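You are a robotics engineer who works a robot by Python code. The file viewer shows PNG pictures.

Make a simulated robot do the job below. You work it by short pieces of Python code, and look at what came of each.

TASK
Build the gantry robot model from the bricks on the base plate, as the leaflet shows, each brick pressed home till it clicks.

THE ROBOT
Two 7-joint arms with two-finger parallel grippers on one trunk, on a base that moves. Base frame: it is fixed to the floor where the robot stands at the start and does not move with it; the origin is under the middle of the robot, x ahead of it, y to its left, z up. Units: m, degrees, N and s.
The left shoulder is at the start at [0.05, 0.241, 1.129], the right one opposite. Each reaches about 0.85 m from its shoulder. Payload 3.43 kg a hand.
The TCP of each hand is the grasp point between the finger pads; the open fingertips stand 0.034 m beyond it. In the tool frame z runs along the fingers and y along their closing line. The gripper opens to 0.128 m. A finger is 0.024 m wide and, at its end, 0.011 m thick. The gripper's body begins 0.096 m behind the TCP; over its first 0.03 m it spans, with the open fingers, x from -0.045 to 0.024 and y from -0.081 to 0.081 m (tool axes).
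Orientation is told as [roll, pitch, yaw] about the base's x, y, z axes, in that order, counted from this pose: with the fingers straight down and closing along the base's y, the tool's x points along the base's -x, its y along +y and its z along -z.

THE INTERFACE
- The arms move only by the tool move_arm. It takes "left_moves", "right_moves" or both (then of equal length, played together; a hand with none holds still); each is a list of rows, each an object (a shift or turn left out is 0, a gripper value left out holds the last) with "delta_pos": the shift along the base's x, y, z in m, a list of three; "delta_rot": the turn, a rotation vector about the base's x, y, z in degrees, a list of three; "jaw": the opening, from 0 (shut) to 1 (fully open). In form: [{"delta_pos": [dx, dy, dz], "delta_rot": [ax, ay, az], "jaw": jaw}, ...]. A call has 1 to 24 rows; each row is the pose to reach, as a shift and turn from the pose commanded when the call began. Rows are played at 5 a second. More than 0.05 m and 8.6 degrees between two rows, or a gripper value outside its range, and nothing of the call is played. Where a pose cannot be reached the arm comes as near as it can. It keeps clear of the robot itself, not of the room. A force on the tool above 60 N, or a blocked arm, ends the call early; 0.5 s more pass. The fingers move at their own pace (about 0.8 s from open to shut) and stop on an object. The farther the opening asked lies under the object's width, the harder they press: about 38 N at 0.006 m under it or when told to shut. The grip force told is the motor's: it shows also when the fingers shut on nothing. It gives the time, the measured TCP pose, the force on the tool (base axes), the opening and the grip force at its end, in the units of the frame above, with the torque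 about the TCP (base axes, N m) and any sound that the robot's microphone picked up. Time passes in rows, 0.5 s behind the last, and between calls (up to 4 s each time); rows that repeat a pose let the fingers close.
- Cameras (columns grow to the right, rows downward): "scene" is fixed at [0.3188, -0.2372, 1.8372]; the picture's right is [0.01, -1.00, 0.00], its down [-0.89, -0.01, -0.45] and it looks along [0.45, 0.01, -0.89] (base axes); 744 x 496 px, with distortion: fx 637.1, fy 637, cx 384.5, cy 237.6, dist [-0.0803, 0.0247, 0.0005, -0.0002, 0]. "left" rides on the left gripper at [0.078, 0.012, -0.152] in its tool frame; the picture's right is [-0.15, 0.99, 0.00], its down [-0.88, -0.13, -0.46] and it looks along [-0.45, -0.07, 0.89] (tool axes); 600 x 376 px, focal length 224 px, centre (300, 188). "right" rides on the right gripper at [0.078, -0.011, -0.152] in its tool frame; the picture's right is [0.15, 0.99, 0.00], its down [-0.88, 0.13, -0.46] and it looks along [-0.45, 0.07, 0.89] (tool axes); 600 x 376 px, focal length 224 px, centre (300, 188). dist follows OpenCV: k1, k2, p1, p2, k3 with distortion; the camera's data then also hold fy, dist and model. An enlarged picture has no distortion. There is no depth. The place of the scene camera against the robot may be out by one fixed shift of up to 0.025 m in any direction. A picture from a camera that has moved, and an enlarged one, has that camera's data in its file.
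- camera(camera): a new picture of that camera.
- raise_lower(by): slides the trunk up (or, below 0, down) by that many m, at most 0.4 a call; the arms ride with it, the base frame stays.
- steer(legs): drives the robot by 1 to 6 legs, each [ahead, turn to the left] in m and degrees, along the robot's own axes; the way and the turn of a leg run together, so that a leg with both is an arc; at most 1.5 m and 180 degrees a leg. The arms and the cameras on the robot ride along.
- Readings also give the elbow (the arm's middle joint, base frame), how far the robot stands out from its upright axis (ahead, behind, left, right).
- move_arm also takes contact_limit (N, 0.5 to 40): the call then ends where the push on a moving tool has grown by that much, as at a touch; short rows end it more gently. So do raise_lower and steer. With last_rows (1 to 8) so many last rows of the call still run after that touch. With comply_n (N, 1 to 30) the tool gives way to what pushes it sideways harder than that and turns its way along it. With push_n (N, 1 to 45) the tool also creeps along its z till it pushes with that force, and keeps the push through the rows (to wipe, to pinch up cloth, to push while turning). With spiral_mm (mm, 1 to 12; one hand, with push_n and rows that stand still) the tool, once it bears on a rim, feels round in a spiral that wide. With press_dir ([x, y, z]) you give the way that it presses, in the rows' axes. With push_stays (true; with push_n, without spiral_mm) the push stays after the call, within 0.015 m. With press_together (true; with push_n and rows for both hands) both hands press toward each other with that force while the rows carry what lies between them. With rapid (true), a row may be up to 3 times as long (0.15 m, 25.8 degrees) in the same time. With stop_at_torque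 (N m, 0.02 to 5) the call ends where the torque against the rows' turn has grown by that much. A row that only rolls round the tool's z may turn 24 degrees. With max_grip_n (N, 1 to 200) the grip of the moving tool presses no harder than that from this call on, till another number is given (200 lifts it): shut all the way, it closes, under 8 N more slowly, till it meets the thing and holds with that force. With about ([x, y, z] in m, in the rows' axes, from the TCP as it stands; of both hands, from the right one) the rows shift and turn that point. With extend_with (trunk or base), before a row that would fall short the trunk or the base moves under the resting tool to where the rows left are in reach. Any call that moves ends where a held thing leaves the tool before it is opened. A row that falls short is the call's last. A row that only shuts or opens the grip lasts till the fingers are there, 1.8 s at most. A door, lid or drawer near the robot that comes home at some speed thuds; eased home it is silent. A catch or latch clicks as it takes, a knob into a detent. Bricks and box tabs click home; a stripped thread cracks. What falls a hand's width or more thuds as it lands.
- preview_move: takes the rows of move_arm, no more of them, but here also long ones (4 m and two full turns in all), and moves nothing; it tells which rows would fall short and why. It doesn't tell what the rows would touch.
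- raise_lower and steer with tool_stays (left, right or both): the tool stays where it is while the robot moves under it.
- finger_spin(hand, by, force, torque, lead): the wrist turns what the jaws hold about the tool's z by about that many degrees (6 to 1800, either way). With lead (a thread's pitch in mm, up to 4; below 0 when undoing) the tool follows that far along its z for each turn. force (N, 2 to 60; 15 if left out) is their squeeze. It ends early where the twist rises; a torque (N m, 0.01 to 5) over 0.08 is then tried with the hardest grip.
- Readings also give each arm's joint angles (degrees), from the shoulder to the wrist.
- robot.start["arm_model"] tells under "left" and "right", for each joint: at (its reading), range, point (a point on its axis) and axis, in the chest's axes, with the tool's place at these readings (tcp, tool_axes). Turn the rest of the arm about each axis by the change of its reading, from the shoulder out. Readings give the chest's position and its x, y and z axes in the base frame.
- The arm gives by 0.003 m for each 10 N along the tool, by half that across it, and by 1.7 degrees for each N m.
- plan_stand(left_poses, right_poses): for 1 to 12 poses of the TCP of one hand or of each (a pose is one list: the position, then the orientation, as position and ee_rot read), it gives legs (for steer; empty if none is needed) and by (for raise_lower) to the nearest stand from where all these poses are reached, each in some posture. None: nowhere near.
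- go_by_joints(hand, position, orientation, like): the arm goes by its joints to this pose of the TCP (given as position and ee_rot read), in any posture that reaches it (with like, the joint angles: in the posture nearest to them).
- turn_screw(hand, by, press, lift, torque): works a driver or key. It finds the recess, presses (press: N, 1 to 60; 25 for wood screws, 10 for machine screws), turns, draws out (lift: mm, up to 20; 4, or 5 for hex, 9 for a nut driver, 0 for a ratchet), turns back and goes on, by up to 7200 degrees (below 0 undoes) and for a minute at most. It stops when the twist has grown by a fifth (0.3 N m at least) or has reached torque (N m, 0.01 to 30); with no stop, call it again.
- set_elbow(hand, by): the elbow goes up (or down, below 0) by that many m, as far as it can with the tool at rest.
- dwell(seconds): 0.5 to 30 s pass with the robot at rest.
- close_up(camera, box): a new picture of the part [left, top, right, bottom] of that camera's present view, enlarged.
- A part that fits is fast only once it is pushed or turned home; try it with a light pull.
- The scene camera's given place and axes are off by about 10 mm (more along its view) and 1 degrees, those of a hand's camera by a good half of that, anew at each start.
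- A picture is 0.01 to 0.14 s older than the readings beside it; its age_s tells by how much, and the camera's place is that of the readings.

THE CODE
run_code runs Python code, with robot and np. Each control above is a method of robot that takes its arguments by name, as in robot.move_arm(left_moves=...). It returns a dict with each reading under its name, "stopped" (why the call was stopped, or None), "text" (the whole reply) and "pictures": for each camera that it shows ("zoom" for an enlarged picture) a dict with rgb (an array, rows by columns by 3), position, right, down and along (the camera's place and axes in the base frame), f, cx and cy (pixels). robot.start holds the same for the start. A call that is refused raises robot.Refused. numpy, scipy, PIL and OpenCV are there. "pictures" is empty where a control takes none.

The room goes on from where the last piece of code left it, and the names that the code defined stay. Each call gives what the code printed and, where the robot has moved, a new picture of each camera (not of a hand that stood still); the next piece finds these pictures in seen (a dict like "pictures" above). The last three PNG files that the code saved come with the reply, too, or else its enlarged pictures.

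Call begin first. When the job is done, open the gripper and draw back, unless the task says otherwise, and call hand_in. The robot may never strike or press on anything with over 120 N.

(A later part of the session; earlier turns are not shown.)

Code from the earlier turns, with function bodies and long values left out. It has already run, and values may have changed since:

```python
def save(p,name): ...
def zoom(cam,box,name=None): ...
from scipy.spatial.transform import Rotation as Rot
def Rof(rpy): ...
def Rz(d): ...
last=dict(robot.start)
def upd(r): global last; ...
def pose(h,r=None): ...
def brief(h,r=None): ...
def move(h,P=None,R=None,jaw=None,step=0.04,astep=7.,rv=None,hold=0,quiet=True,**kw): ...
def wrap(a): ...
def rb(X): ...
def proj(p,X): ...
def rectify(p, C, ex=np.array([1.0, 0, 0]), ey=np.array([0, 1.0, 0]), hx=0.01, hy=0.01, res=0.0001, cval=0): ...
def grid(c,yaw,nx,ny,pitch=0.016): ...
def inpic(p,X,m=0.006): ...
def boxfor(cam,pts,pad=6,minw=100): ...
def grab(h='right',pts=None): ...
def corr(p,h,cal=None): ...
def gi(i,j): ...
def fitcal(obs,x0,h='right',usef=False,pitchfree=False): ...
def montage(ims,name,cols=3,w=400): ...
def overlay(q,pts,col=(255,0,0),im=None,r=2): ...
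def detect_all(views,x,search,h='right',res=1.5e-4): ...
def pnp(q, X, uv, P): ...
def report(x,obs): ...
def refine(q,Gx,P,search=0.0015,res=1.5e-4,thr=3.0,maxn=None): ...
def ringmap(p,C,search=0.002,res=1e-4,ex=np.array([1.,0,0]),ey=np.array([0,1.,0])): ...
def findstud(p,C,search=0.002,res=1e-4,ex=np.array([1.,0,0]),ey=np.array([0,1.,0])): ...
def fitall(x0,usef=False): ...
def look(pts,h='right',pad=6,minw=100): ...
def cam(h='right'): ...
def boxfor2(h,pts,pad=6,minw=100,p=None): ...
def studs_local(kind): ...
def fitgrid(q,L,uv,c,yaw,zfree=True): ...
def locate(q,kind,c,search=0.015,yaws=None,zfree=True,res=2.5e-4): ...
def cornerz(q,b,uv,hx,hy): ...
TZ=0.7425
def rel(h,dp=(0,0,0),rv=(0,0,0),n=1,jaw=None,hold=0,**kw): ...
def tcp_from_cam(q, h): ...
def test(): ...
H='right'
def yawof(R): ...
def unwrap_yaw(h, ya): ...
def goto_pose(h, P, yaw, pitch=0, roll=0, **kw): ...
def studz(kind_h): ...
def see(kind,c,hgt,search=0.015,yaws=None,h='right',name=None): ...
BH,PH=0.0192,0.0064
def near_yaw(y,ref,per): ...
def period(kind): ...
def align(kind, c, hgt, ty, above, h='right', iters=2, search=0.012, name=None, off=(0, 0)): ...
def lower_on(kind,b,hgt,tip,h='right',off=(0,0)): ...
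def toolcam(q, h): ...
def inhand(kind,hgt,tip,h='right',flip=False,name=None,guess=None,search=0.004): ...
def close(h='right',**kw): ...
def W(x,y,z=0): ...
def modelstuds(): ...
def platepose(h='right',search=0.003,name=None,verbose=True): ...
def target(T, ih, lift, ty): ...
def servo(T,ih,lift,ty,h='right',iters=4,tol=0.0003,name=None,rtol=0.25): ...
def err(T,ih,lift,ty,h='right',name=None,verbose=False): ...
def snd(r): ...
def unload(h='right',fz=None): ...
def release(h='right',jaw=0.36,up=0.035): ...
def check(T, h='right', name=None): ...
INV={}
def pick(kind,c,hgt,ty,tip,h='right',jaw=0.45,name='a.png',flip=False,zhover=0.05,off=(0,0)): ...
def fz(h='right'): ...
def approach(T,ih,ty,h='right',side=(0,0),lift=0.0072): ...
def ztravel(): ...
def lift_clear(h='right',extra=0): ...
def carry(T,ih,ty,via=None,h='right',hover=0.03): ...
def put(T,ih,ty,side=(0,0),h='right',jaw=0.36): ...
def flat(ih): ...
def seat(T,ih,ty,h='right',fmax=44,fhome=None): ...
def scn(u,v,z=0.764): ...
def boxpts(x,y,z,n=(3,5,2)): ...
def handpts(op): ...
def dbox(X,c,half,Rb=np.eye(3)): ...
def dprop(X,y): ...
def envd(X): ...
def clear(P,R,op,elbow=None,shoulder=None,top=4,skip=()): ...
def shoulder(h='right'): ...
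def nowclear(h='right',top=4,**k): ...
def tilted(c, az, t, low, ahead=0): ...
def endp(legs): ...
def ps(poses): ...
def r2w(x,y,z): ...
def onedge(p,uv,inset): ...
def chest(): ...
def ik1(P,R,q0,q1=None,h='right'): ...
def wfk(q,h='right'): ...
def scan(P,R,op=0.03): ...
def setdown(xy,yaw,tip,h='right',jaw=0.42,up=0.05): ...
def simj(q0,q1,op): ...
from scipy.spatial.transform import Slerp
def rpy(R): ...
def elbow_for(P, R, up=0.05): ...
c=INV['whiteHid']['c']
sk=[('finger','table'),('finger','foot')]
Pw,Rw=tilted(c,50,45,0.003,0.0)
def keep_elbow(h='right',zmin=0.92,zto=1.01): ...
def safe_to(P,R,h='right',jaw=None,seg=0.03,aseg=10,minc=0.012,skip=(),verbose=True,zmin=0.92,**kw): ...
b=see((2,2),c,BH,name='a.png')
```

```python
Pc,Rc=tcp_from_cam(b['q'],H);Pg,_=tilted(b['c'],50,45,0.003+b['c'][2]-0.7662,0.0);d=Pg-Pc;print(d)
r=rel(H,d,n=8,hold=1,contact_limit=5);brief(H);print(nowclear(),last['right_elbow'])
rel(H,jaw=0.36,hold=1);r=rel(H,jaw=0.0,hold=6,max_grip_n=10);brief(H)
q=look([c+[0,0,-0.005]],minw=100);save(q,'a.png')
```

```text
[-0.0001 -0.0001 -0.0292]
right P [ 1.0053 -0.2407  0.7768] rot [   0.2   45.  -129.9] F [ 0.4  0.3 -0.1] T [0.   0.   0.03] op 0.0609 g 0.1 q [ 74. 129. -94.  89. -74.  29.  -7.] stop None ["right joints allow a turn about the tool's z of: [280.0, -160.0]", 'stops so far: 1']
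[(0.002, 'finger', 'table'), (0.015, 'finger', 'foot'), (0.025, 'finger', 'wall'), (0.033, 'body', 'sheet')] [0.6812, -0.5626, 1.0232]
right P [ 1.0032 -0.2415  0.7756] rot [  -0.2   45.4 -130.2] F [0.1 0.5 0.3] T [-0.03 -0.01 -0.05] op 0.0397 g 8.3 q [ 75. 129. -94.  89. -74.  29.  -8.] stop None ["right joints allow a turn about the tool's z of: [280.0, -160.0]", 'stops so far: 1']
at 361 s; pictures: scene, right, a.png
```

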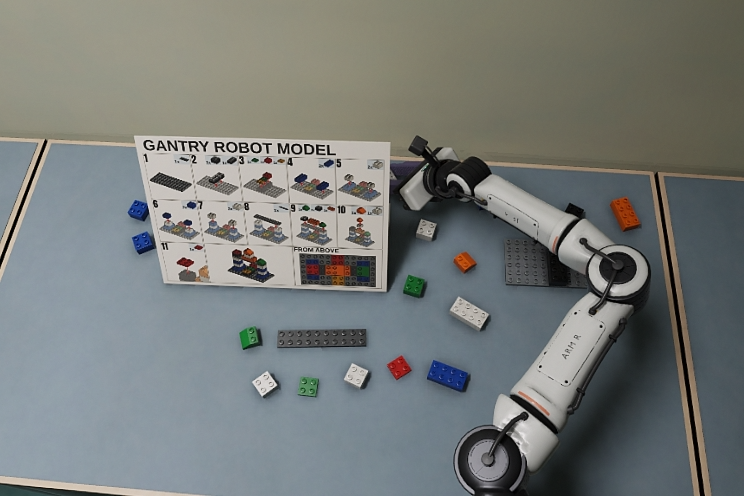

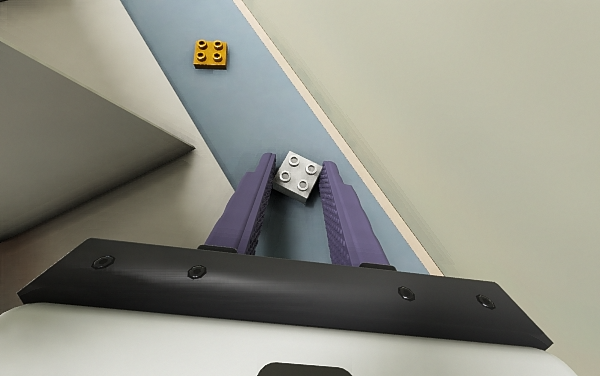

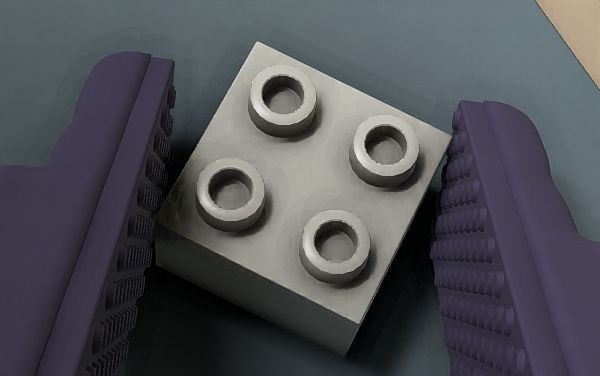

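```python
r=rel(H,jaw=0.0,hold=2,max_grip_n=14);brief(H)
r=rel(H,[0,0,0.008],n=5,hold=1);brief(H)
q=look([c+[0,0,0.003]],minw=100);save(q,'a.png')
P1,R1=tilted([1.0,-0.29],60,45,0.011,0.0);P2,R2=tilted([0.975,-0.335],80,45,0.011,0.0)
safe_to(P1,R1,skip=sk);brief(H)
safe_to(P2,R2,skip=sk);brief(H)
q=look([[0.975,-0.335,0.77]],minw=100);save(q,'b.png')
```

```text
right P [ 1.0032 -0.2415  0.7755] rot [  -0.2   45.4 -130.2] F [ 0.  -0.1  0.6] T [ 0.03 -0.02 -0.02] op 0.0395 g 11.3 q [ 75. 129. -94.  89. -74.  29.  -8.] stop None ["right joints allow a turn about the tool's z of: [280.0, -160.0]", 'stops so far: 1']
right P [ 1.0048 -0.2415  0.786 ] rot [  -0.2   45.4 -130.2] F [ 0.  -0.1  0.2] T [-0.01  0.    0.02] op 0.0395 g 11.2 q [ 74. 130. -93.  89. -74.  30.  -8.] stop None ["right joints allow a turn about the tool's z of: [280.0, -160.0]", 'stops so far: 1']
at [ 0.991  -0.3028  0.788 ] [0.3, 45.0, -119.8] q [ 87. 137. -94.  85. -63.  44. -36.] elbow [0.6541, -0.6026, 0.982] hand (0.034, 'rail', 'sheet') arm (0.11, 'fore', 'sheet')
right P [ 0.991  -0.3028  0.788 ] rot [   0.3   45.  -119.8] F [-0.3 -0.1  0.2] T [0.01 0.01 0.01] op 0.0395 g 11.5 q [ 87. 137. -94.  85. -63.  44. -36.] stop None ["right joints allow a turn about the tool's z of: [290.0, -140.0]", 'stops so far: 1']
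at [ 0.9729 -0.3501  0.7876] [-0.6, 44.5, -100.5] q [ 95. 136. -92.  68. -54.  70. -67.] elbow [0.6573, -0.5975, 0.9578] hand (0.033, 'rail', 'wall') arm (0.082, 'fore', 'wall')
right P [ 0.9729 -0.3501  0.7876] rot [  -0.6   44.5 -100.5] F [-1.2 -0.1 -0.4] T [-0.02  0.01  0.01] op 0.0395 g 11.0 q [ 95. 136. -92.  68. -54.  70. -67.] stop None ["right joints allow a turn about the tool's z of: [290.0, -110.0]", 'stops so far: 1']
at 371 s; pictures: scene, right, a.png, b.png
```

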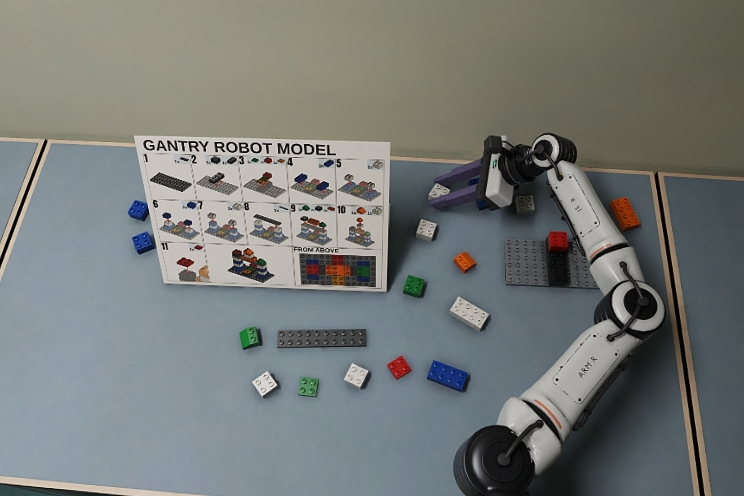

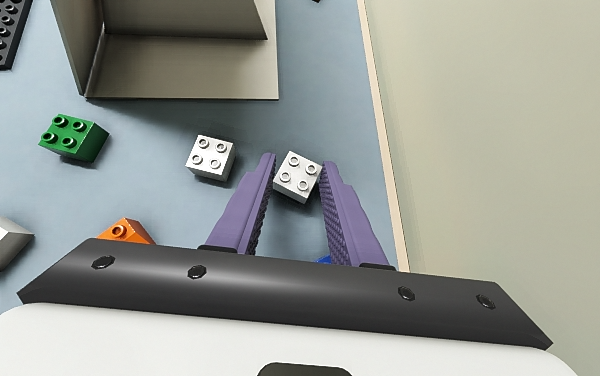

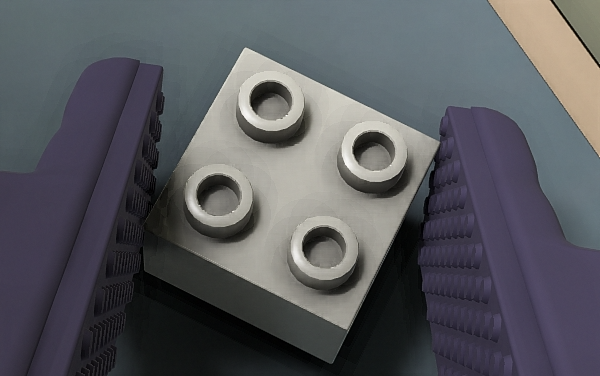

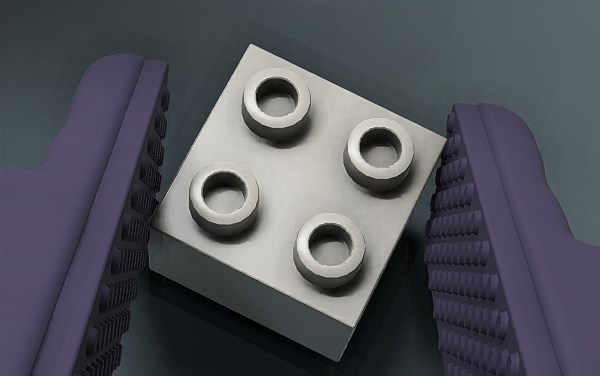

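```python
r=rel(H,[0,0,-0.012],n=16,contact_limit=2.5);brief(H)
r=rel(H,jaw=0.47,hold=2,max_grip_n=200);print(snd(r))
rel(H,[0,0,0.04],n=6);keep_elbow()
b=see((2,2),[0.975,-0.335],BH,name='a.png')
ty=near_yaw(b['yaw'],-30,90)
safe_to([b['c'][0]-0.01,b['c'][1]-0.01,0.83],[0,20,-70],jaw=0.45)
safe_to([b['c'][0],b['c'][1],0.82],[0,0,ty]);print(nowclear())
ih=pick((2,2),b['c'],BH,ty,0.007,zhover=0.04)
safe_to([0.907,-0.388,0.833],[0,0,-20])
setdown([0.907,-0.388],-20,0.007)
INV['whiteE']=see((2,2),[0.907,-0.388],BH,name='b.png')
```

```text
right P [ 0.9727 -0.3501  0.7775] rot [  -0.7   44.5 -100.7] F [-0.3 -1.   1.5] T [ 0.02 -0.04 -0.01] op 0.0395 g 11.4 q [ 96. 136. -94.  68. -54.  68. -68.] stop None ["right joints allow a turn about the tool's z of: [290.0, -110.0]", 'stops so far: 1']
[]
(2, 2) c [ 0.9756 -0.3331  0.7662] yaw -30.3 rms 0.009 [5.2, 5.0, 5.4, 5.1]
Traceback (most recent call last):
  File "code80", line 7, in <module>
    safe_to([b['c'][0]-0.01,b['c'][1]-0.01,0.83],[0,20,-70],jaw=0.45)
    ~~~~~~~^^^^^^^^^^^^^^^^^^^^^^^^^^^^^^^^^^^^^^^^^^^^^^^^^^^^^^^^^^
  File "code77", line 10, in safe_to
    assert pre[0]>minc,('hand path too tight',pre)
           ^^^^^^^^^^^
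AssertionError: ('hand path too tight', (0.006, 'rail', 'wall'))
at 377 s; pictures: scene, right, a.png
```

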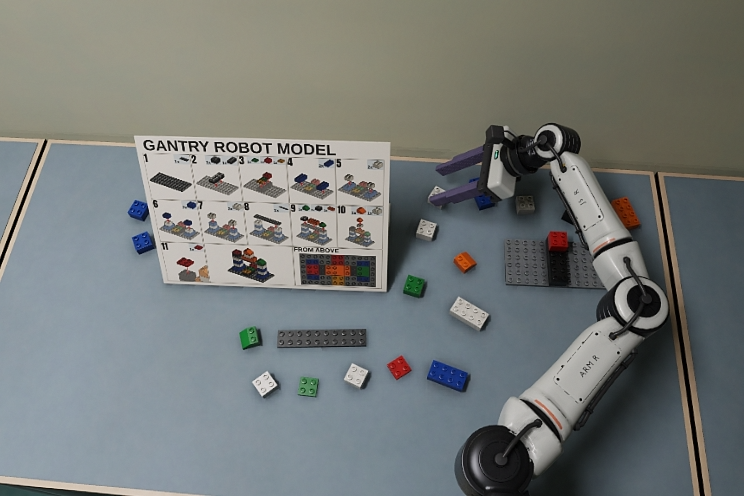

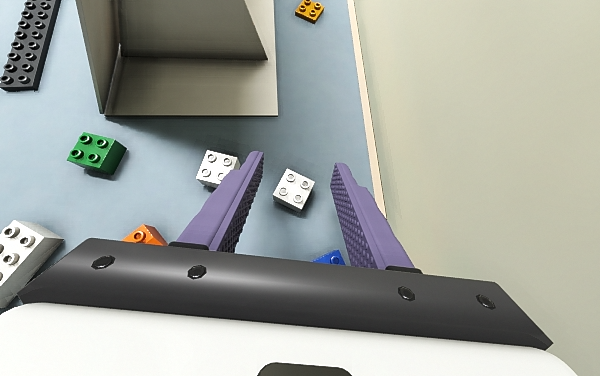

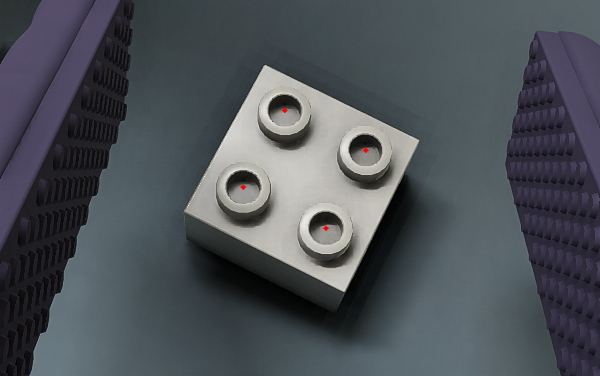

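```python
safe_to([0.945,-0.37,0.83],[0,0,-65],jaw=0.45)
safe_to([b['c'][0],b['c'][1],0.82],[0,0,ty]);print(nowclear())
ih=pick((2,2),b['c'],BH,ty,0.007,zhover=0.04)
safe_to([0.907,-0.388,0.833],[0,0,-20])
setdown([0.907,-0.388],-20,0.007)
INV['whiteE']=see((2,2),[0.907,-0.388],BH,name='b.png')
```

```text
at [ 0.9448 -0.3697  0.8308] [0.1, -0.1, -65.1] q [ 62. 126. -72.  72. -74.  90. -78.] elbow [0.6938, -0.5327, 1.0621] hand (0.028, 'cam', 'sheet') arm (0.071, 'fore', 'wall')
at [ 0.9755 -0.3333  0.8194] [0.2, 0.0, -30.3] q [  61.  116.  -68.   60.  -77.   91. -114.] elbow [0.7157, -0.4878, 1.0433] hand (0.026, 'rail', 'wall') arm (0.06, 'fore', 'wall')
[(0.026, 'rail', 'wall'), (0.031, 'cam', 'sheet'), (0.032, 'body', 'wall'), (0.043, 'finger', 'table')]
right P [ 0.9742 -0.3324  0.8157] rot [  0.2   0.1 -30.3] F [-0.3  0.1 -0.2] T [-0.02 -0.04  0.  ] op 0.0571 g 0.0 q [  61.  116.  -69.   60.  -76.   91. -114.] stop None ["right joints allow a turn about the tool's z of: [290.0, -50.0]", 'stops so far: 1']
(2, 2) c [ 0.9763 -0.3329  0.7671] yaw -30.25 rms 0.007 [5.8, 5.6, 5.3, 5.3]
  dp [ 0.1 -0.5 -8.4] rv [-0.18  0.08  0.15]
(2, 2) c [ 0.9748 -0.3331  0.7675] yaw -30.16 rms 0.007 [5.6, 5.5, 5.2, 5.3]
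  down [ -0.1  -0.8 -24. ]
right P [ 0.9745 -0.3326  0.7832] rot [ -0.3   0.1 -30.4] F [-1.   0.3 -0.7] T [ 0.01 -0.02  0.  ] op 0.0571 g 0.0 q [  62.  115.  -76.   61.  -75.   86. -114.] stop None ["right joints allow a turn about the tool's z of: [330.0, -50.0]", 'stops so far: 1']
(2, 2) c [ 0.9759 -0.3327  0.7669] yaw -30.21 rms 0.01 [5.7, 5.4, 5.2, 5.3]
  tips over table mm 7.17 centre off [-0.4  0.7]
right P [ 0.9745 -0.3326  0.7831] rot [ -0.3   0.1 -30.4] F [-0.1  0.1  0.2] T [ 0.   -0.01  0.01] op 0.0307 g 38.0 q [  62.  115.  -76.   61.  -75.   86. -114.] stop None ["right joints allow a turn about the tool's z of: [330.0, -50.0]", 'stops so far: 1']
right P [ 0.9754 -0.3344  0.8338] rot [ -0.3   0.1 -30.4] F [ 0.  -0.4 -0.3] T [-0.02 -0.04  0.06] op 0.0307 g 37.8 q [  59.  116.  -65.   59.  -78.   94. -115.] stop None ["right joints allow a turn about the tool's z of: [290.0, -50.0]", 'stops so far: 1']
in hand mm [ -0.22   0.05 -17.51] rot [ 0.36 -0.8   0.12] rms 0.004 n 4
at [ 0.9069 -0.3873  0.8341] [0.1, 0.2, -20.0] q [  68.  133.  -74.   83.  -75.   92. -119.] elbow [0.6681, -0.57, 1.0552] hand (0.03, 'rail', 'wall') arm (0.08, 'fore', 'wall')
right P [ 0.9106 -0.3873  0.7899] rot [  0.1   0.2 -20.2] F [1.2 0.2 0.5] T [ 0.02 -0.01 -0.03] op 0.0307 g 38.3 q [  71.  132.  -81.   84.  -76.   85. -119.] stop None ["right joints allow a turn about the tool's z of: [360.0, -50.0]", 'stops so far: 1']
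right P [ 0.9083 -0.388   0.7833] rot [  0.1   0.1 -20. ] F [-0.3  0.9  0.8] T [ 0.   -0.02 -0.01] op 0.0307 g 38.1 q [  71.  132.  -82.   85.  -76.   84. -119.] stop stopped in row 12 (right hand): the force on the tool changed by as much as was asked; the commanded pose now lies on the row's line, as far along as the tool got ["right joints allow a turn about the tool's z of: [360.0, -50.0]", 'stops so far: 1', "stopped in row 12 (right hand): the force on the tool changed by as much as was asked; the commanded pose now lies on the row's line, as far along as the tool got"]
[]
(2, 2) c [ 0.9086 -0.3881  0.7662] yaw -19.92 rms 0.005 [5.8, 5.6, 5.3, 5.4]
at 407 s; pictures: scene, right, a.png, b.png
```

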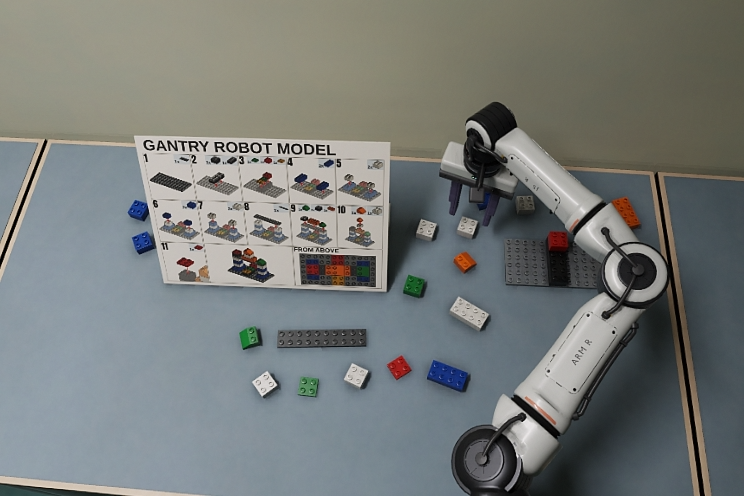

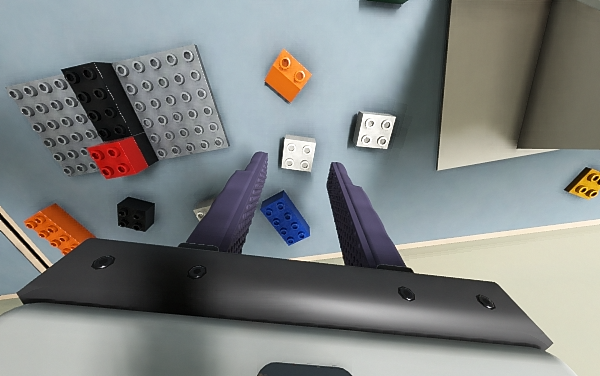

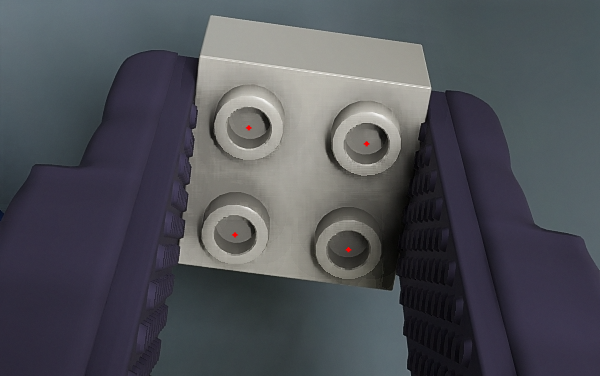

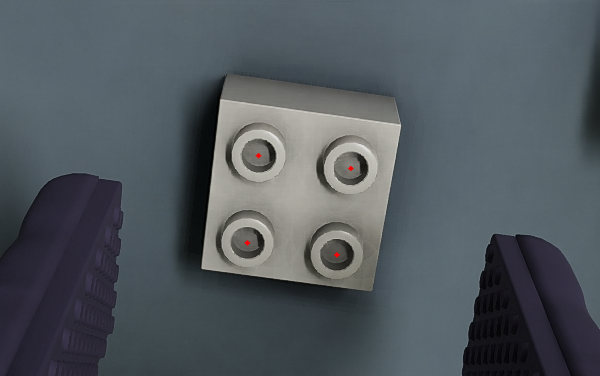

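```python
cy_=INV['yplate']['c'].copy()
def spun(az,t,s): return Rof([0,t,az-180])@Rz(s)
tipc=np.array([[sx*0.012,sy*0.011,0.034] for sx in(-1,1) for sy in(-1,1)])
def dragpose(az,t,s,V):
    R=spun(az,t,s);X=tipc@R.T;lowz=X[:,2].min();low=X[X[:,2]<lowz+0.001].mean(0)
    return np.array(V)-low,R
res=[]
for az in range(70,101,5):
    for t in range(35,71,5):
        for s in range(-120,121,15):
            P,R=dragpose(az,t,s,[cy_[0],cy_[1]-0.004,TZ+0.009]);e,d=elbow_for(P,R)
            if d>0.60: continue
            cl=clear(P,R,0.0,e,top=3,skip=sk)
            res.append((cl[0][0],az,t,s,round(d,3),cl))
res.sort(key=lambda a:-a[0])
for r_ in res[:14]: print(r_)
print([r_ for r_ in res if r_[3]==0][:3]);print([r_ for r_ in res if r_[3]==-90][:3])
```

```text
(0.026, 75, 55, -105, np.float64(0.549), [(0.026, 'rail', 'table'), (0.028, 'rail', 'foot'), (0.03, 'cam', 'sheet')])
(0.024, 85, 55, -90, np.float64(0.575), [(0.024, 'j6', 'wall'), (0.026, 'rail', 'foot'), (0.026, 'rail', 'table')])
(0.023, 80, 55, -90, np.float64(0.557), [(0.023, 'cam', 'sheet'), (0.023, 'rail', 'foot'), (0.026, 'rail', 'table')])
(0.023, 85, 50, -90, np.float64(0.578), [(0.023, 'j6', 'wall'), (0.026, 'cam', 'prop'), (0.028, 'cam', 'sheet')])
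(0.02, 80, 55, -105, np.float64(0.566), [(0.02, 'rail', 'wall'), (0.025, 'body', 'wall'), (0.026, 'rail', 'table')])
(0.019, 75, 55, -120, np.float64(0.545), [(0.019, 'rail', 'wall'), (0.022, 'body', 'prop'), (0.026, 'j6', 'sheet')])
(0.019, 80, 50, -105, np.float64(0.57), [(0.019, 'rail', 'wall'), (0.024, 'body', 'wall'), (0.026, 'fore', 'sheet')])
(0.018, 75, 50, -105, np.float64(0.554), [(0.018, 'fore', 'sheet'), (0.02, 'j6', 'sheet'), (0.023, 'cam', 'prop')])
(0.018, 85, 55, -75, np.float64(0.567), [(0.018, 'cam', 'sheet'), (0.021, 'rail', 'table'), (0.021, 'rail', 'wall')])
(0.017, 80, 50, -90, np.float64(0.561), [(0.017, 'cam', 'prop'), (0.018, 'cam', 'sheet'), (0.024, 'fore', 'sheet')])
(0.016, 75, 60, -120, np.float64(0.542), [(0.016, 'body', 'prop'), (0.016, 'rail', 'table'), (0.02, 'rail', 'wall')])
(0.015, 75, 50, -120, np.float64(0.551), [(0.015, 'fore', 'sheet'), (0.016, 'j6', 'sheet'), (0.018, 'rail', 'wall')])
(0.015, 90, 50, -75, np.float64(0.586), [(0.015, 'j6', 'wall'), (0.015, 'rail', 'wall'), (0.017, 'body', 'wall')])
(0.014, 70, 55, -105, np.float64(0.532), [(0.014, 'j6', 'sheet'), (0.019, 'cam', 'sheet'), (0.021, 'cam', 'prop')])
[(0.006, 80, 70, 0, np.float64(0.556), [(0.006, 'rail', 'prop'), (0.008, 'rail', 'wall'), (0.019, 'rail', 'foot')]), (0.001, 80, 50, 0, np.float64(0.561), [(0.001, 'rail', 'prop'), (0.004, 'rail', 'wall'), (0.011, 'body', 'prop')]), (0.0, 70, 55, 0, np.float64(0.524), [(0.0, 'rail', 'prop'), (0.001, 'body', 'prop'), (0.007, 'j6', 'sheet')])]
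[(0.024, 85, 55, -90, np.float64(0.575), [(0.024, 'j6', 'wall'), (0.026, 'rail', 'foot'), (0.026, 'rail', 'table')]), (0.023, 80, 55, -90, np.float64(0.557), [(0.023, 'cam', 'sheet'), (0.023, 'rail', 'foot'), (0.026, 'rail', 'table')]), (0.023, 85, 50, -90, np.float64(0.578), [(0.023, 'j6', 'wall'), (0.026, 'cam', 'prop'), (0.028, 'cam', 'sheet')])]
at 407 s; pictures: none, as the robot has not moved
```

```python
qn=np.array(last['right_joint angles']);print(qn)
for az,t,s in [(82,54,-90),(80,55,-80),(80,55,-100)]:
    print(az,t,s,np.round(rpy(spun(az,t,s)),1))
    for y in (-0.30,-0.18,-0.067):
        P,R=dragpose(az,t,s,[cy_[0],y,TZ+0.02])
        for j1 in (60,80,100):
            q,e=ik1(P,R,np.array([j1,115,-90,50,-50,80,-160.]),j1);el=wfk(q)[2]
            print('  ',y,np.round(q),round(e,2),np.round(el,3),clear(P,R,0,el,top=2,skip=sk))
```

```text
[  66.9  132.9  -73.9   83.   -74.2   90.6 -119.5]
82 54 -90 [54.  0. -8.]
   -0.3 [  85.  127. -100.   56.  -26.   65. -172.] 1.61 [ 0.688 -0.56   0.991] [(0.025, 'rail', 'wall'), (0.026, 'j6', 'wall')]
   -0.3 [  91.  127. -100.   53.  -31.   67. -172.] 0.74 [ 0.689 -0.559  0.974] [(0.025, 'rail', 'wall'), (0.026, 'j6', 'wall')]
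   -0.3 [ 100.  127.  -97.   50.  -43.   72. -170.] 0.0 [ 0.69  -0.555  0.947] [(0.025, 'rail', 'wall'), (0.026, 'j6', 'wall')]
   -0.18 [  70.  116.  -97.   59.  -13.   52. -172.] 0.79 [ 0.719 -0.501  1.017] [(0.03, 'rail', 'wall'), (0.031, 'j6', 'wall')]
   -0.18 [  80.  116. -100.   57.  -21.   54. -170.] 0.0 [ 0.718 -0.507  0.996] [(0.03, 'rail', 'wall'), (0.031, 'j6', 'wall')]
   -0.18 [ 100.  118. -101.   57.  -43.   59. -160.] 0.0 [ 0.714 -0.514  0.953] [(0.03, 'rail', 'wall'), (0.031, 'j6', 'wall')]
   -0.067 [  60.  103.  -86.   53.  -14.   46. -166.] 0.0 [ 0.74  -0.432  1.004] [(0.021, 'cam', 'sheet'), (0.03, 'cam', 'prop')]
   -0.067 [  80.  103.  -96.   53.  -28.   47. -160.] 0.0 [ 0.74  -0.439  0.985] [(0.021, 'cam', 'sheet'), (0.03, 'cam', 'prop')]
   -0.067 [ 100.  104. -106.   53.  -41.   50. -155.] 0.0 [ 0.739 -0.443  0.963] [(0.021, 'cam', 'sheet'), (0.03, 'cam', 'prop')]
80 55 -80 [ 54.6   8.2 -15.8]
   -0.3 [  73.  128. -106.   60.   -6.   59. -172.] 0.71 [ 0.686 -0.557  1.025] [(0.024, 'rail', 'wall'), (0.03, 'body', 'wall')]
   -0.3 [  80.  129. -105.   58.  -14.   61. -170.] 0.0 [ 0.684 -0.564  1.004] [(0.024, 'rail', 'wall'), (0.03, 'body', 'wall')]
   -0.3 [ 100.  131.  -97.   58.  -43.   67. -156.] 0.0 [ 0.676 -0.573  0.943] [(0.024, 'rail', 'wall'), (0.03, 'body', 'wall')]
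   -0.18 [  60.  118.  -98.   65.    3.   47. -171.] 0.0 [ 0.714 -0.502  1.04 ] [(0.029, 'rail', 'wall'), (0.033, 'rail', 'table')]
   -0.18 [  80.  120. -100.   65.  -22.   48. -157.] 0.0 [ 0.71  -0.523  0.999] [(0.029, 'rail', 'wall'), (0.033, 'rail', 'table')]
   -0.18 [ 100.  121. -100.   65.  -45.   54. -146.] 0.0 [ 0.705 -0.531  0.95 ] [(0.029, 'rail', 'wall'), (0.033, 'rail', 'table')]
   -0.067 [  60.  106.  -86.   60.  -14.   40. -155.] 0.0 [ 0.737 -0.446  1.012] [(0.003, 'cam', 'sheet'), (0.016, 'cam', 'prop')]
   -0.067 [  80.  106.  -96.   60.  -29.   42. -146.] 0.0 [ 0.736 -0.456  0.988] [(0.003, 'cam', 'sheet'), (0.016, 'cam', 'prop')]
   -0.067 [ 100.  107. -105.   60.  -45.   45. -140.] 0.0 [ 0.734 -0.461  0.961] [(0.003, 'cam', 'sheet'), (0.016, 'cam', 'prop')]
80 55 -100 [54.6 -8.2 -4.2]
   -0.3 [  94.  130.  -95.   59.  -42.   65. -172.] 2.63 [ 0.681 -0.57   0.963] [(0.016, 'rail', 'wall'), (0.02, 'body', 'wall')]
   -0.3 [ 101.  129.  -94.   56.  -48.   68. -172.] 1.83 [ 0.682 -0.565  0.943] [(0.016, 'rail', 'wall'), (0.02, 'body', 'wall')]
   -0.3 [ 109.  128.  -91.   54.  -57.   73. -172.] 1.0 [ 0.685 -0.556  0.92 ] [(0.016, 'rail', 'wall'), (0.02, 'body', 'wall')]
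   -0.18 [  80.  118.  -97.   61.  -27.   50. -172.] 1.73 [ 0.715 -0.513  0.998] [(0.021, 'rail', 'wall'), (0.025, 'body', 'wall')]
   -0.18 [  88.  118. -100.   59.  -32.   53. -172.] 0.79 [ 0.715 -0.515  0.979] [(0.021, 'rail', 'wall'), (0.025, 'body', 'wall')]
   -0.18 [ 100.  118. -101.   56.  -42.   57. -170.] 0.0 [ 0.715 -0.513  0.953] [(0.021, 'rail', 'wall'), (0.025, 'body', 'wall')]
   -0.067 [  64.  103.  -87.   53.  -19.   44. -172.] 0.62 [ 0.74  -0.434  1.001] [(0.025, 'rail', 'wall'), (0.029, 'body', 'wall')]
   -0.067 [  80.  103.  -97.   52.  -26.   46. -170.] 0.0 [ 0.74  -0.438  0.985] [(0.025, 'rail', 'wall'), (0.029, 'body', 'wall')]
   -0.067 [ 100.  104. -107.   52.  -39.   48. -165.] 0.0 [ 0.739 -0.442  0.963] [(0.025, 'rail', 'wall'), (0.029, 'body', 'wall')]
at 407 s; pictures: none, as the robot has not moved
```

```python
way=[dragpose(80,30,-68,[0.975,-0.37,TZ+0.06]),dragpose(82,48,-76,[1.005,-0.25,TZ+0.04]),dragpose(82,54,-85,[1.014,-0.15,TZ+0.028]),dragpose(82,54,-90,[1.016,-0.10,TZ+0.024])]
for P,R in way:
    q,e=ik1(P,R,np.array([80,115,-90,50,-50,80,-160.]),80);print(np.round(q),round(e,2),clear(P,R,0,wfk(q)[2],top=3,skip=sk))
rel(H,jaw=0.0,hold=3)
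for P,R in way[:2]: safe_to(P,R,skip=sk,contact_limit=6)
print(nowclear(top=5))
```

```text
[  80.  134.  -80.   68.  -59.   79. -127.] 0.0 [(0.039, 'rail', 'wall'), (0.046, 'body', 'wall'), (0.067, 'j6', 'wall')]
[  80.  126.  -93.   64.  -35.   60. -147.] 0.0 [(0.028, 'rail', 'wall'), (0.034, 'body', 'wall'), (0.046, 'j6', 'wall')]
[  80.  116.  -97.   63.  -26.   49. -158.] 0.0 [(0.03, 'cam', 'sheet'), (0.037, 'rail', 'wall'), (0.04, 'finger', 'prop')]
[  80.  108.  -96.   56.  -27.   49. -162.] 0.0 [(0.019, 'cam', 'sheet'), (0.033, 'rail', 'wall'), (0.034, 'j6', 'wall')]
at [ 0.9671 -0.3723  0.8386] [27.7, 10.6, -29.0] q [  84.  133.  -79.   68.  -64.   81. -125.] elbow [0.6652, -0.5872, 1.0022] hand (0.039, 'rail', 'wall') arm (0.081, 'fore', 'wall')
at [ 0.9948 -0.2634  0.816 ] [47.3, 10.2, -17.3] q [ 100.  126.  -89.   64.  -59.   70. -137.] elbow [0.6937, -0.5517, 0.9471] hand (0.028, 'rail', 'wall') arm (0.06, 'fore', 'wall')
[(0.028, 'rail', 'wall'), (0.033, 'body', 'wall'), (0.041, 'finger', 'table'), (0.044, 'finger', 'foot'), (0.045, 'j6', 'wall')]
at 420 s; pictures: scene, right
```

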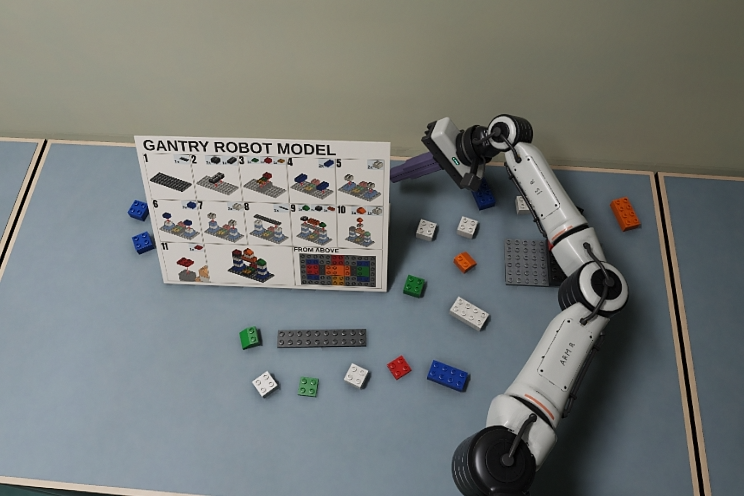

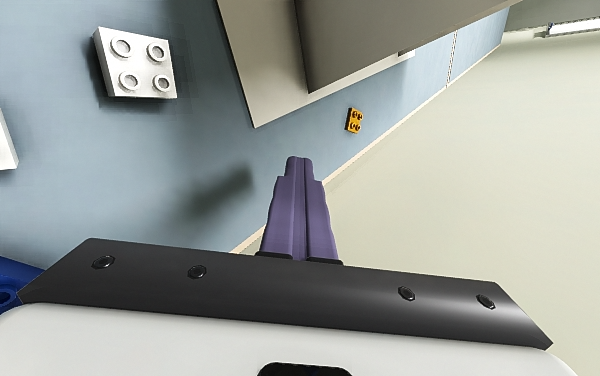

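```python
way=[dragpose(83,53,-85,[1.014,-0.16,TZ+0.026]),dragpose(84,53,-89,[1.016,-0.105,TZ+0.021])]
for P,R in way: safe_to(P,R,skip=sk,contact_limit=5,seg=0.02)
print(nowclear(top=7))
b=see((2,2),cy_,PH,name='a.png')
zoom('scene',[350,110,500,210],'b.png')
```

```text
at [ 1.0026 -0.18    0.7985] [52.8, 4.0, -10.0] q [ 111.  118. -100.   61.  -58.   62. -147.] elbow [0.7121, -0.506, 0.9265] hand (0.028, 'rail', 'wall') arm (0.054, 'fore', 'wall')
at [ 1.0154 -0.1259  0.7927] [53.2, 1.1, -6.5] q [ 116.  108. -109.   52.  -53.   60. -153.] elbow [0.732, -0.4624, 0.9369] hand (0.024, 'cam', 'sheet') arm (0.039, 'fore', 'wall')
[(0.021, 'finger', 'table'), (0.024, 'j6', 'wall'), (0.026, 'cam', 'sheet'), (0.027, 'rail', 'wall'), (0.029, 'body', 'wall'), (0.033, 'wrist', 'wall'), (0.039, 'fore', 'wall')]
(2, 2) c [ 1.0147 -0.0669  0.7536] yaw -30.74 rms 0.034 [4.3, 4.6, 3.4, 1.5]
at 430 s; pictures: scene, right, a.png, b.png
```

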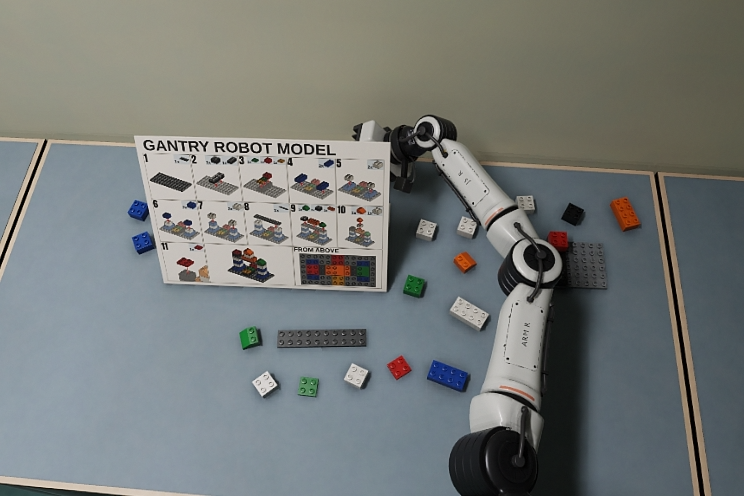

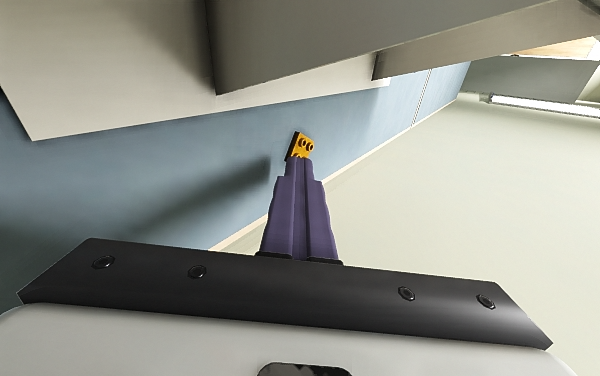

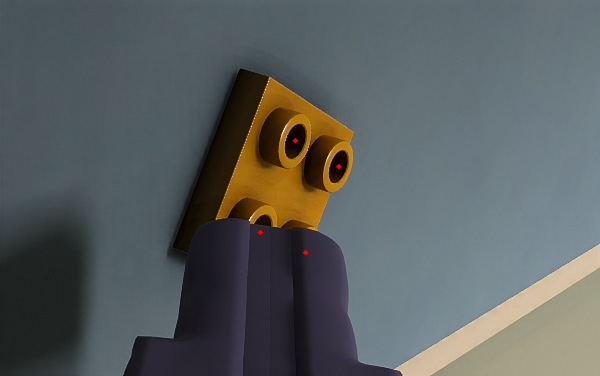

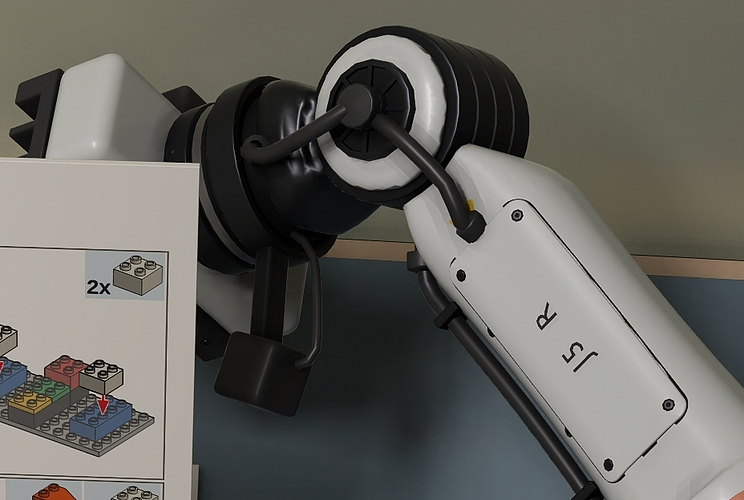

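```python
P,R=dragpose(84,53,-90,[1.0157,-0.064,TZ+0.019])
safe_to(P,R,skip=sk,contact_limit=4,seg=0.015,zmin=0.90);print(nowclear(top=6))
def lowpt():
    P,R=tcp_from_cam(cam(),H);return P+R@np.array([0,-0.011,0.034]),P+R@np.array([0,0.011,0.034])
print(lowpt())
r=rel(H,[0,0,-0.014],n=20,contact_limit=2);brief(H);print(lowpt())
r=rel(H,[0,0,-0.0012],n=2,hold=3);print(r['right_mean force'],lowpt())
q=look([[1.0157,-0.064,0.752]],minw=90);save(q,'a.png')
```

```text
at [ 1.0152 -0.0842  0.7892] [53.1, -0.3, -6.1] q [ 116.  102. -115.   49.  -49.   55. -154.] elbow [0.7409, -0.4333, 0.9469] hand (0.024, 'cam', 'sheet') arm (0.038, 'fore', 'sheet')
[(0.017, 'finger', 'table'), (0.026, 'cam', 'sheet'), (0.028, 'cam', 'prop'), (0.028, 'j6', 'wall'), (0.032, 'rail', 'wall'), (0.034, 'body', 'wall')]
(array([ 1.0168, -0.0644,  0.761 ]), array([ 1.0181, -0.0512,  0.7786]))
right P [ 1.0145 -0.0855  0.7819] rot [53.1 -0.3 -6.1] F [-0.4 -0.1  1.2] T [ 0.05 -0.01 -0.02] op 0.0 g 29.8 q [ 117.  102. -118.   48.  -47.   54. -156.] stop stopped in row 17 (right hand): the force on the tool changed by as much as was asked; the commanded pose now lies on the row's line, as far along as the tool got ["right joints allow a turn about the tool's z of: [340.0, -20.0]", 'stops so far: 1', "stopped in row 17 (right hand): the force on the tool changed by as much as was asked; the commanded pose now lies on the row's line, as far along as the tool got"]
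(array([ 1.0198, -0.0637,  0.7516]), array([ 1.0212, -0.0505,  0.7691]))
[0.22, -0.15, 2.05] (array([ 1.0198, -0.0637,  0.7515]), array([ 1.0211, -0.0505,  0.7691]))
at 438 s; pictures: scene, right, a.png
```

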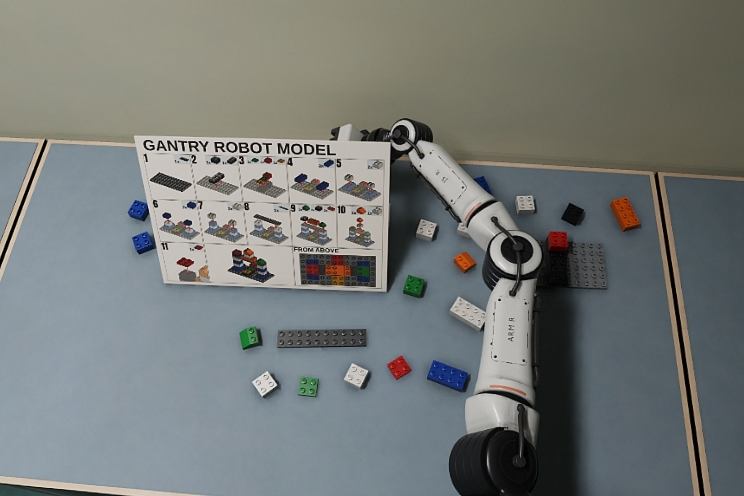

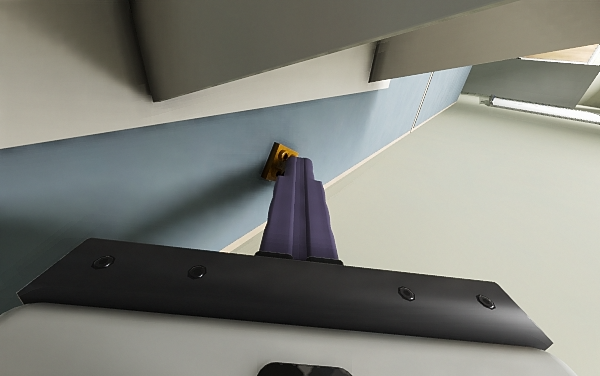

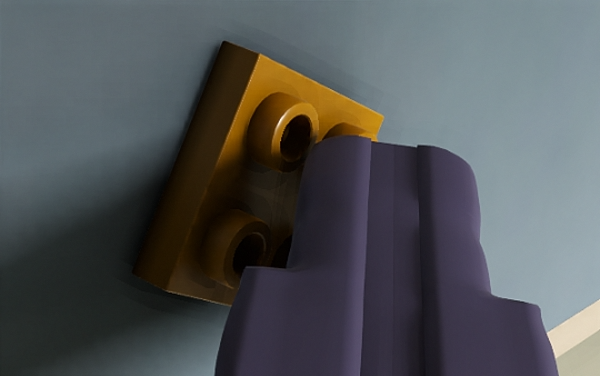

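```python
r=rel(H,[0,0,-0.0006],n=2,hold=2);print(r['right_mean force'])
r=rel(H,[-0.001,-0.02,0],n=10,hold=2);print(r['right_mean force'],snd(r),lowpt(),last['right_elbow'],np.round(last['right_joint angles']))
q=look([[1.0157,-0.078,0.752]],minw=90);save(q,'a.png')
```

```text
[0.98, 0.07, 2.66]
[0.56, 1.33, 2.38] [] (array([ 1.0159, -0.083 ,  0.7509]), array([ 1.0173, -0.0699,  0.7685])) [0.7369, -0.4448, 0.941] [ 115.  105. -114.   50.  -49.   56. -156.]
at 441 s; pictures: scene, right, a.png
```

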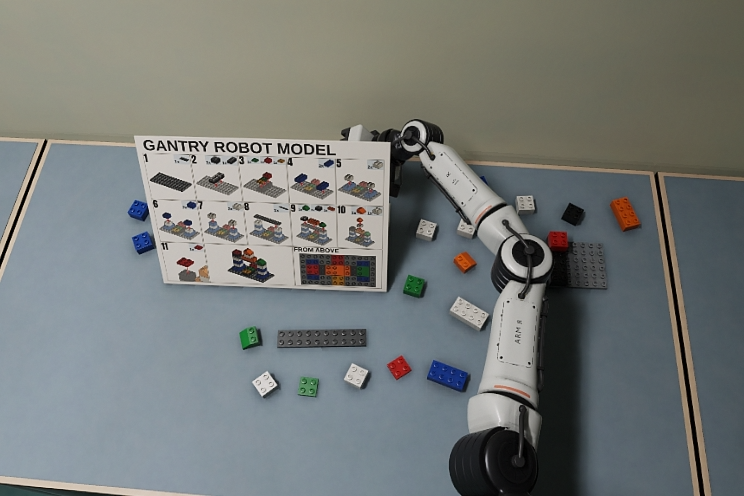

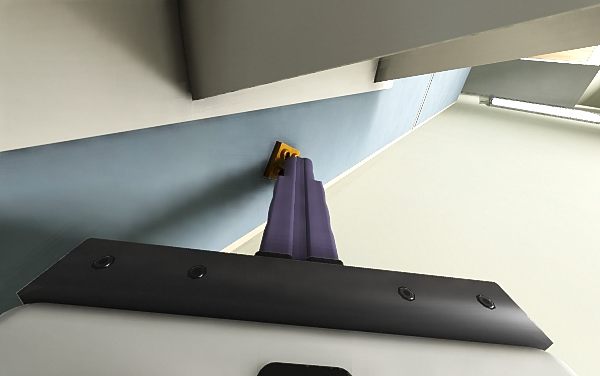

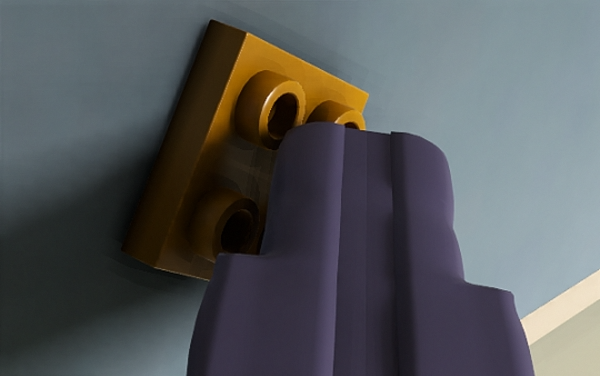

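```python
def yellow_px():
    w=cam()['rgb'].astype(int);m=(w[...,0]>w[...,2]+45)&(w[...,0]>w[...,1]+10)&(w[...,2]<60);m[:100]=0;m[220:]=0;m[:,:230]=0;m[:,350:]=0
    v,u=np.nonzero(m);return len(u),round(u.mean(),1),round(v.mean(),1)
y0=yellow_px();print(y0)
for k in range(8):
    dz=float(np.clip((fz()-2.8)/3300,-0.0006,0.001))
    r=rel(H,[-0.0015,-0.024,dz],n=8,hold=2);yp=yellow_px()
    print(r['right_mean force'],snd(r),lowpt()[0],last['right_elbow'],np.round(last['right_joint angles']),yp,nowclear(top=1,skip=sk))
    if r['stopped'] or abs(yp[2]-y0[2])>5 or abs(yp[0]-y0[0])>0.4*y0[0] or last['right_joint angles'][6]<-167 or last['right_elbow'][2]<0.87: break
q=look([lowpt()[0]],minw=90);save(q,'a.png')
```

```text
(183, np.float64(285.0), np.float64(151.7))
[0.09, 2.21, 3.5] [] [ 1.0154 -0.1051  0.7524] [0.7313, -0.4659, 0.9403] [ 114.  109. -110.   53.  -50.   57. -156.] (159, np.float64(289.7), np.float64(150.0)) [(0.029, 'j6', 'wall')]
[0.71, 2.11, 3.89] [] [ 1.0138 -0.129   0.7524] [0.7262, -0.4812, 0.9343] [ 112.  112. -107.   55.  -51.   59. -157.] (145, np.float64(292.2), np.float64(150.0)) [(0.029, 'j6', 'wall')]
[-0.04, -0.18, 0.48] [] [ 1.0112 -0.1562  0.7503] [0.7208, -0.501, 0.9346] [ 110.  115. -105.   56.  -52.   60. -158.] (281, np.float64(308.0), np.float64(148.6)) [(0.029, 'j6', 'wall')]
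at 447 s; pictures: scene, right, a.png
```

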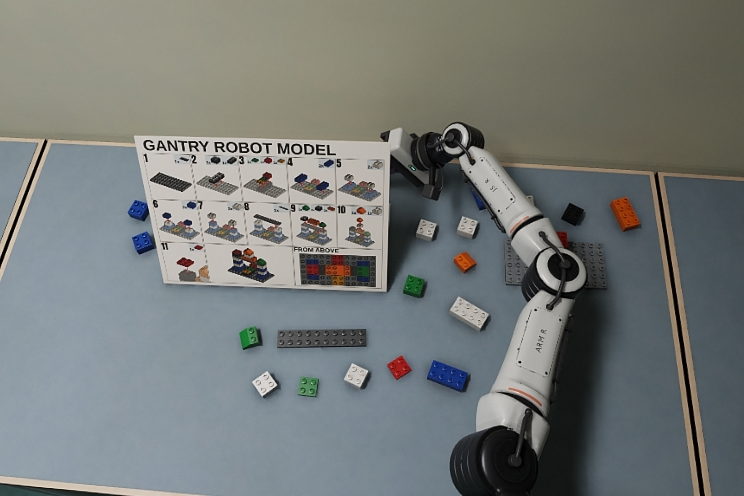

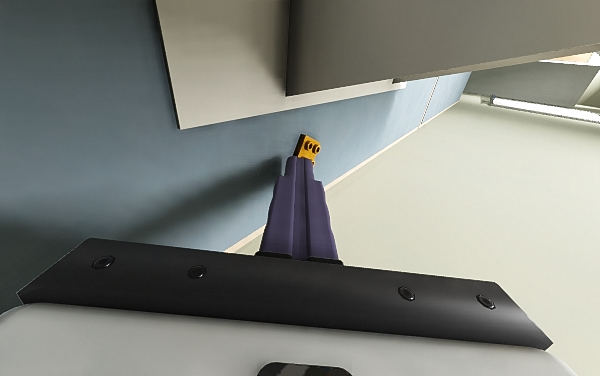

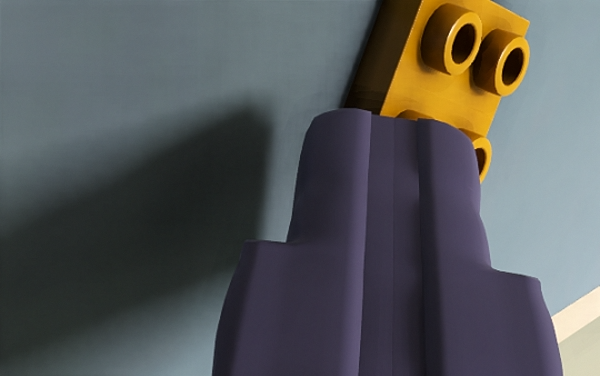

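```python
def regrip(cguess,ahead=0.007,az=84,t=53,s=-90):
    P,R=pose(H);rel(H,[0,0,0.016],n=4,hold=1)
    b=see((2,2),cguess,PH,search=0.02,name='b.png');c=b['c'].copy()
    o=b['q']['position'];c=o+(c-o)*(studz(PH)-o[2])/(c[2]-o[2]);print('plate at',c)
    P,R=dragpose(az,t,s,[c[0]-0.002,c[1]+ahead,TZ+0.019])
    safe_to(P,R,skip=sk,contact_limit=4,seg=0.02,zmin=0.89)
    r=rel(H,[0,0,-0.014],n=20,contact_limit=2);r=rel(H,[0,0,-0.0015],n=2,hold=3);print(r['right_mean force'],lowpt()[0])
    return c
def dragsteps(n,d=(-0.0015,-0.02),rv=(0,0,0)):
    y0=yellow_px();print(y0)
    for k in range(n):
        dz=float(np.clip((fz()-2.8)/3300,-0.0006,0.001))
        r=rel(H,[d[0],d[1],dz],rv,n=8,hold=2);yp=yellow_px()
        print(r['right_mean force'],snd(r),lowpt()[0],last['right_elbow'],np.round(last['right_joint angles']),yp,nowclear(top=1,skip=sk))
        if r['stopped'] or abs(yp[1]-y0[1])>11 or fz()<0.8 or last['right_joint angles'][6]<-168 or last['right_elbow'][2]<0.87: break
cy_=regrip([1.02,-0.122])
dragsteps(6)
q=look([lowpt()[0]],minw=90);save(q,'a.png')
```

```text
(2, 2) c [ 1.0098 -0.1228  0.7541] yaw -27.44 rms 0.029 [4.5, 4.7, 3.4, 2.4]
plate at [ 1.0103 -0.1218  0.7534]
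at [ 1.0061 -0.1353  0.7913] [53.2, 0.3, -6.2] q [ 113.  111. -107.   56.  -54.   58. -153.] elbow [0.7271, -0.4765, 0.9388] hand (0.023, 'cam', 'sheet') arm (0.045, 'fore', 'wall')
[0.27, 0.04, 2.47] [ 1.0083 -0.1145  0.7531]
(167, np.float64(275.1), np.float64(161.9))
[-0.23, 1.59, 2.46] [] [ 1.0066 -0.1336  0.7515] [0.7233, -0.4885, 0.9333] [ 113.  114. -108.   57.  -53.   58. -155.] (108, np.float64(277.5), np.float64(163.7)) [(0.029, 'rail', 'table')]
[0.47, 1.67, 2.44] [] [ 1.0027 -0.1543  0.7506] [0.7128, -0.5034, 0.93] [ 112.  117. -106.   59.  -53.   60. -156.] (123, np.float64(281.6), np.float64(156.3)) [(0.03, 'rail', 'table')]
[-0.02, 1.76, 2.13] [] [ 1.0039 -0.1726  0.752 ] [0.7111, -0.5144, 0.9301] [ 111.  119. -104.   59.  -53.   62. -157.] (164, np.float64(283.5), np.float64(153.9)) [(0.03, 'rail', 'table')]
[0.58, 2.46, 4.01] [] [ 1.001  -0.1928  0.7514] [0.7069, -0.5222, 0.9275] [ 110.  121. -102.   59.  -53.   63. -159.] (185, np.float64(283.9), np.float64(153.2)) [(0.03, 'rail', 'table')]
[-0.1, 1.63, 2.98] [] [ 1.0004 -0.2132  0.7521] [0.6976, -0.5362, 0.927] [ 109.  123. -101.   60.  -53.   65. -160.] (209, np.float64(284.9), np.float64(151.0)) [(0.03, 'rail', 'table')]
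[-0.32, 1.53, 2.38] [] [ 0.9987 -0.2331  0.7494] [0.695, -0.5448, 0.9268] [ 108.  125. -100.   60.  -52.   66. -161.] (255, np.float64(284.7), np.float64(149.4)) [(0.03, 'rail', 'table')]
at 470 s; pictures: scene, right, b.png, a.png
```

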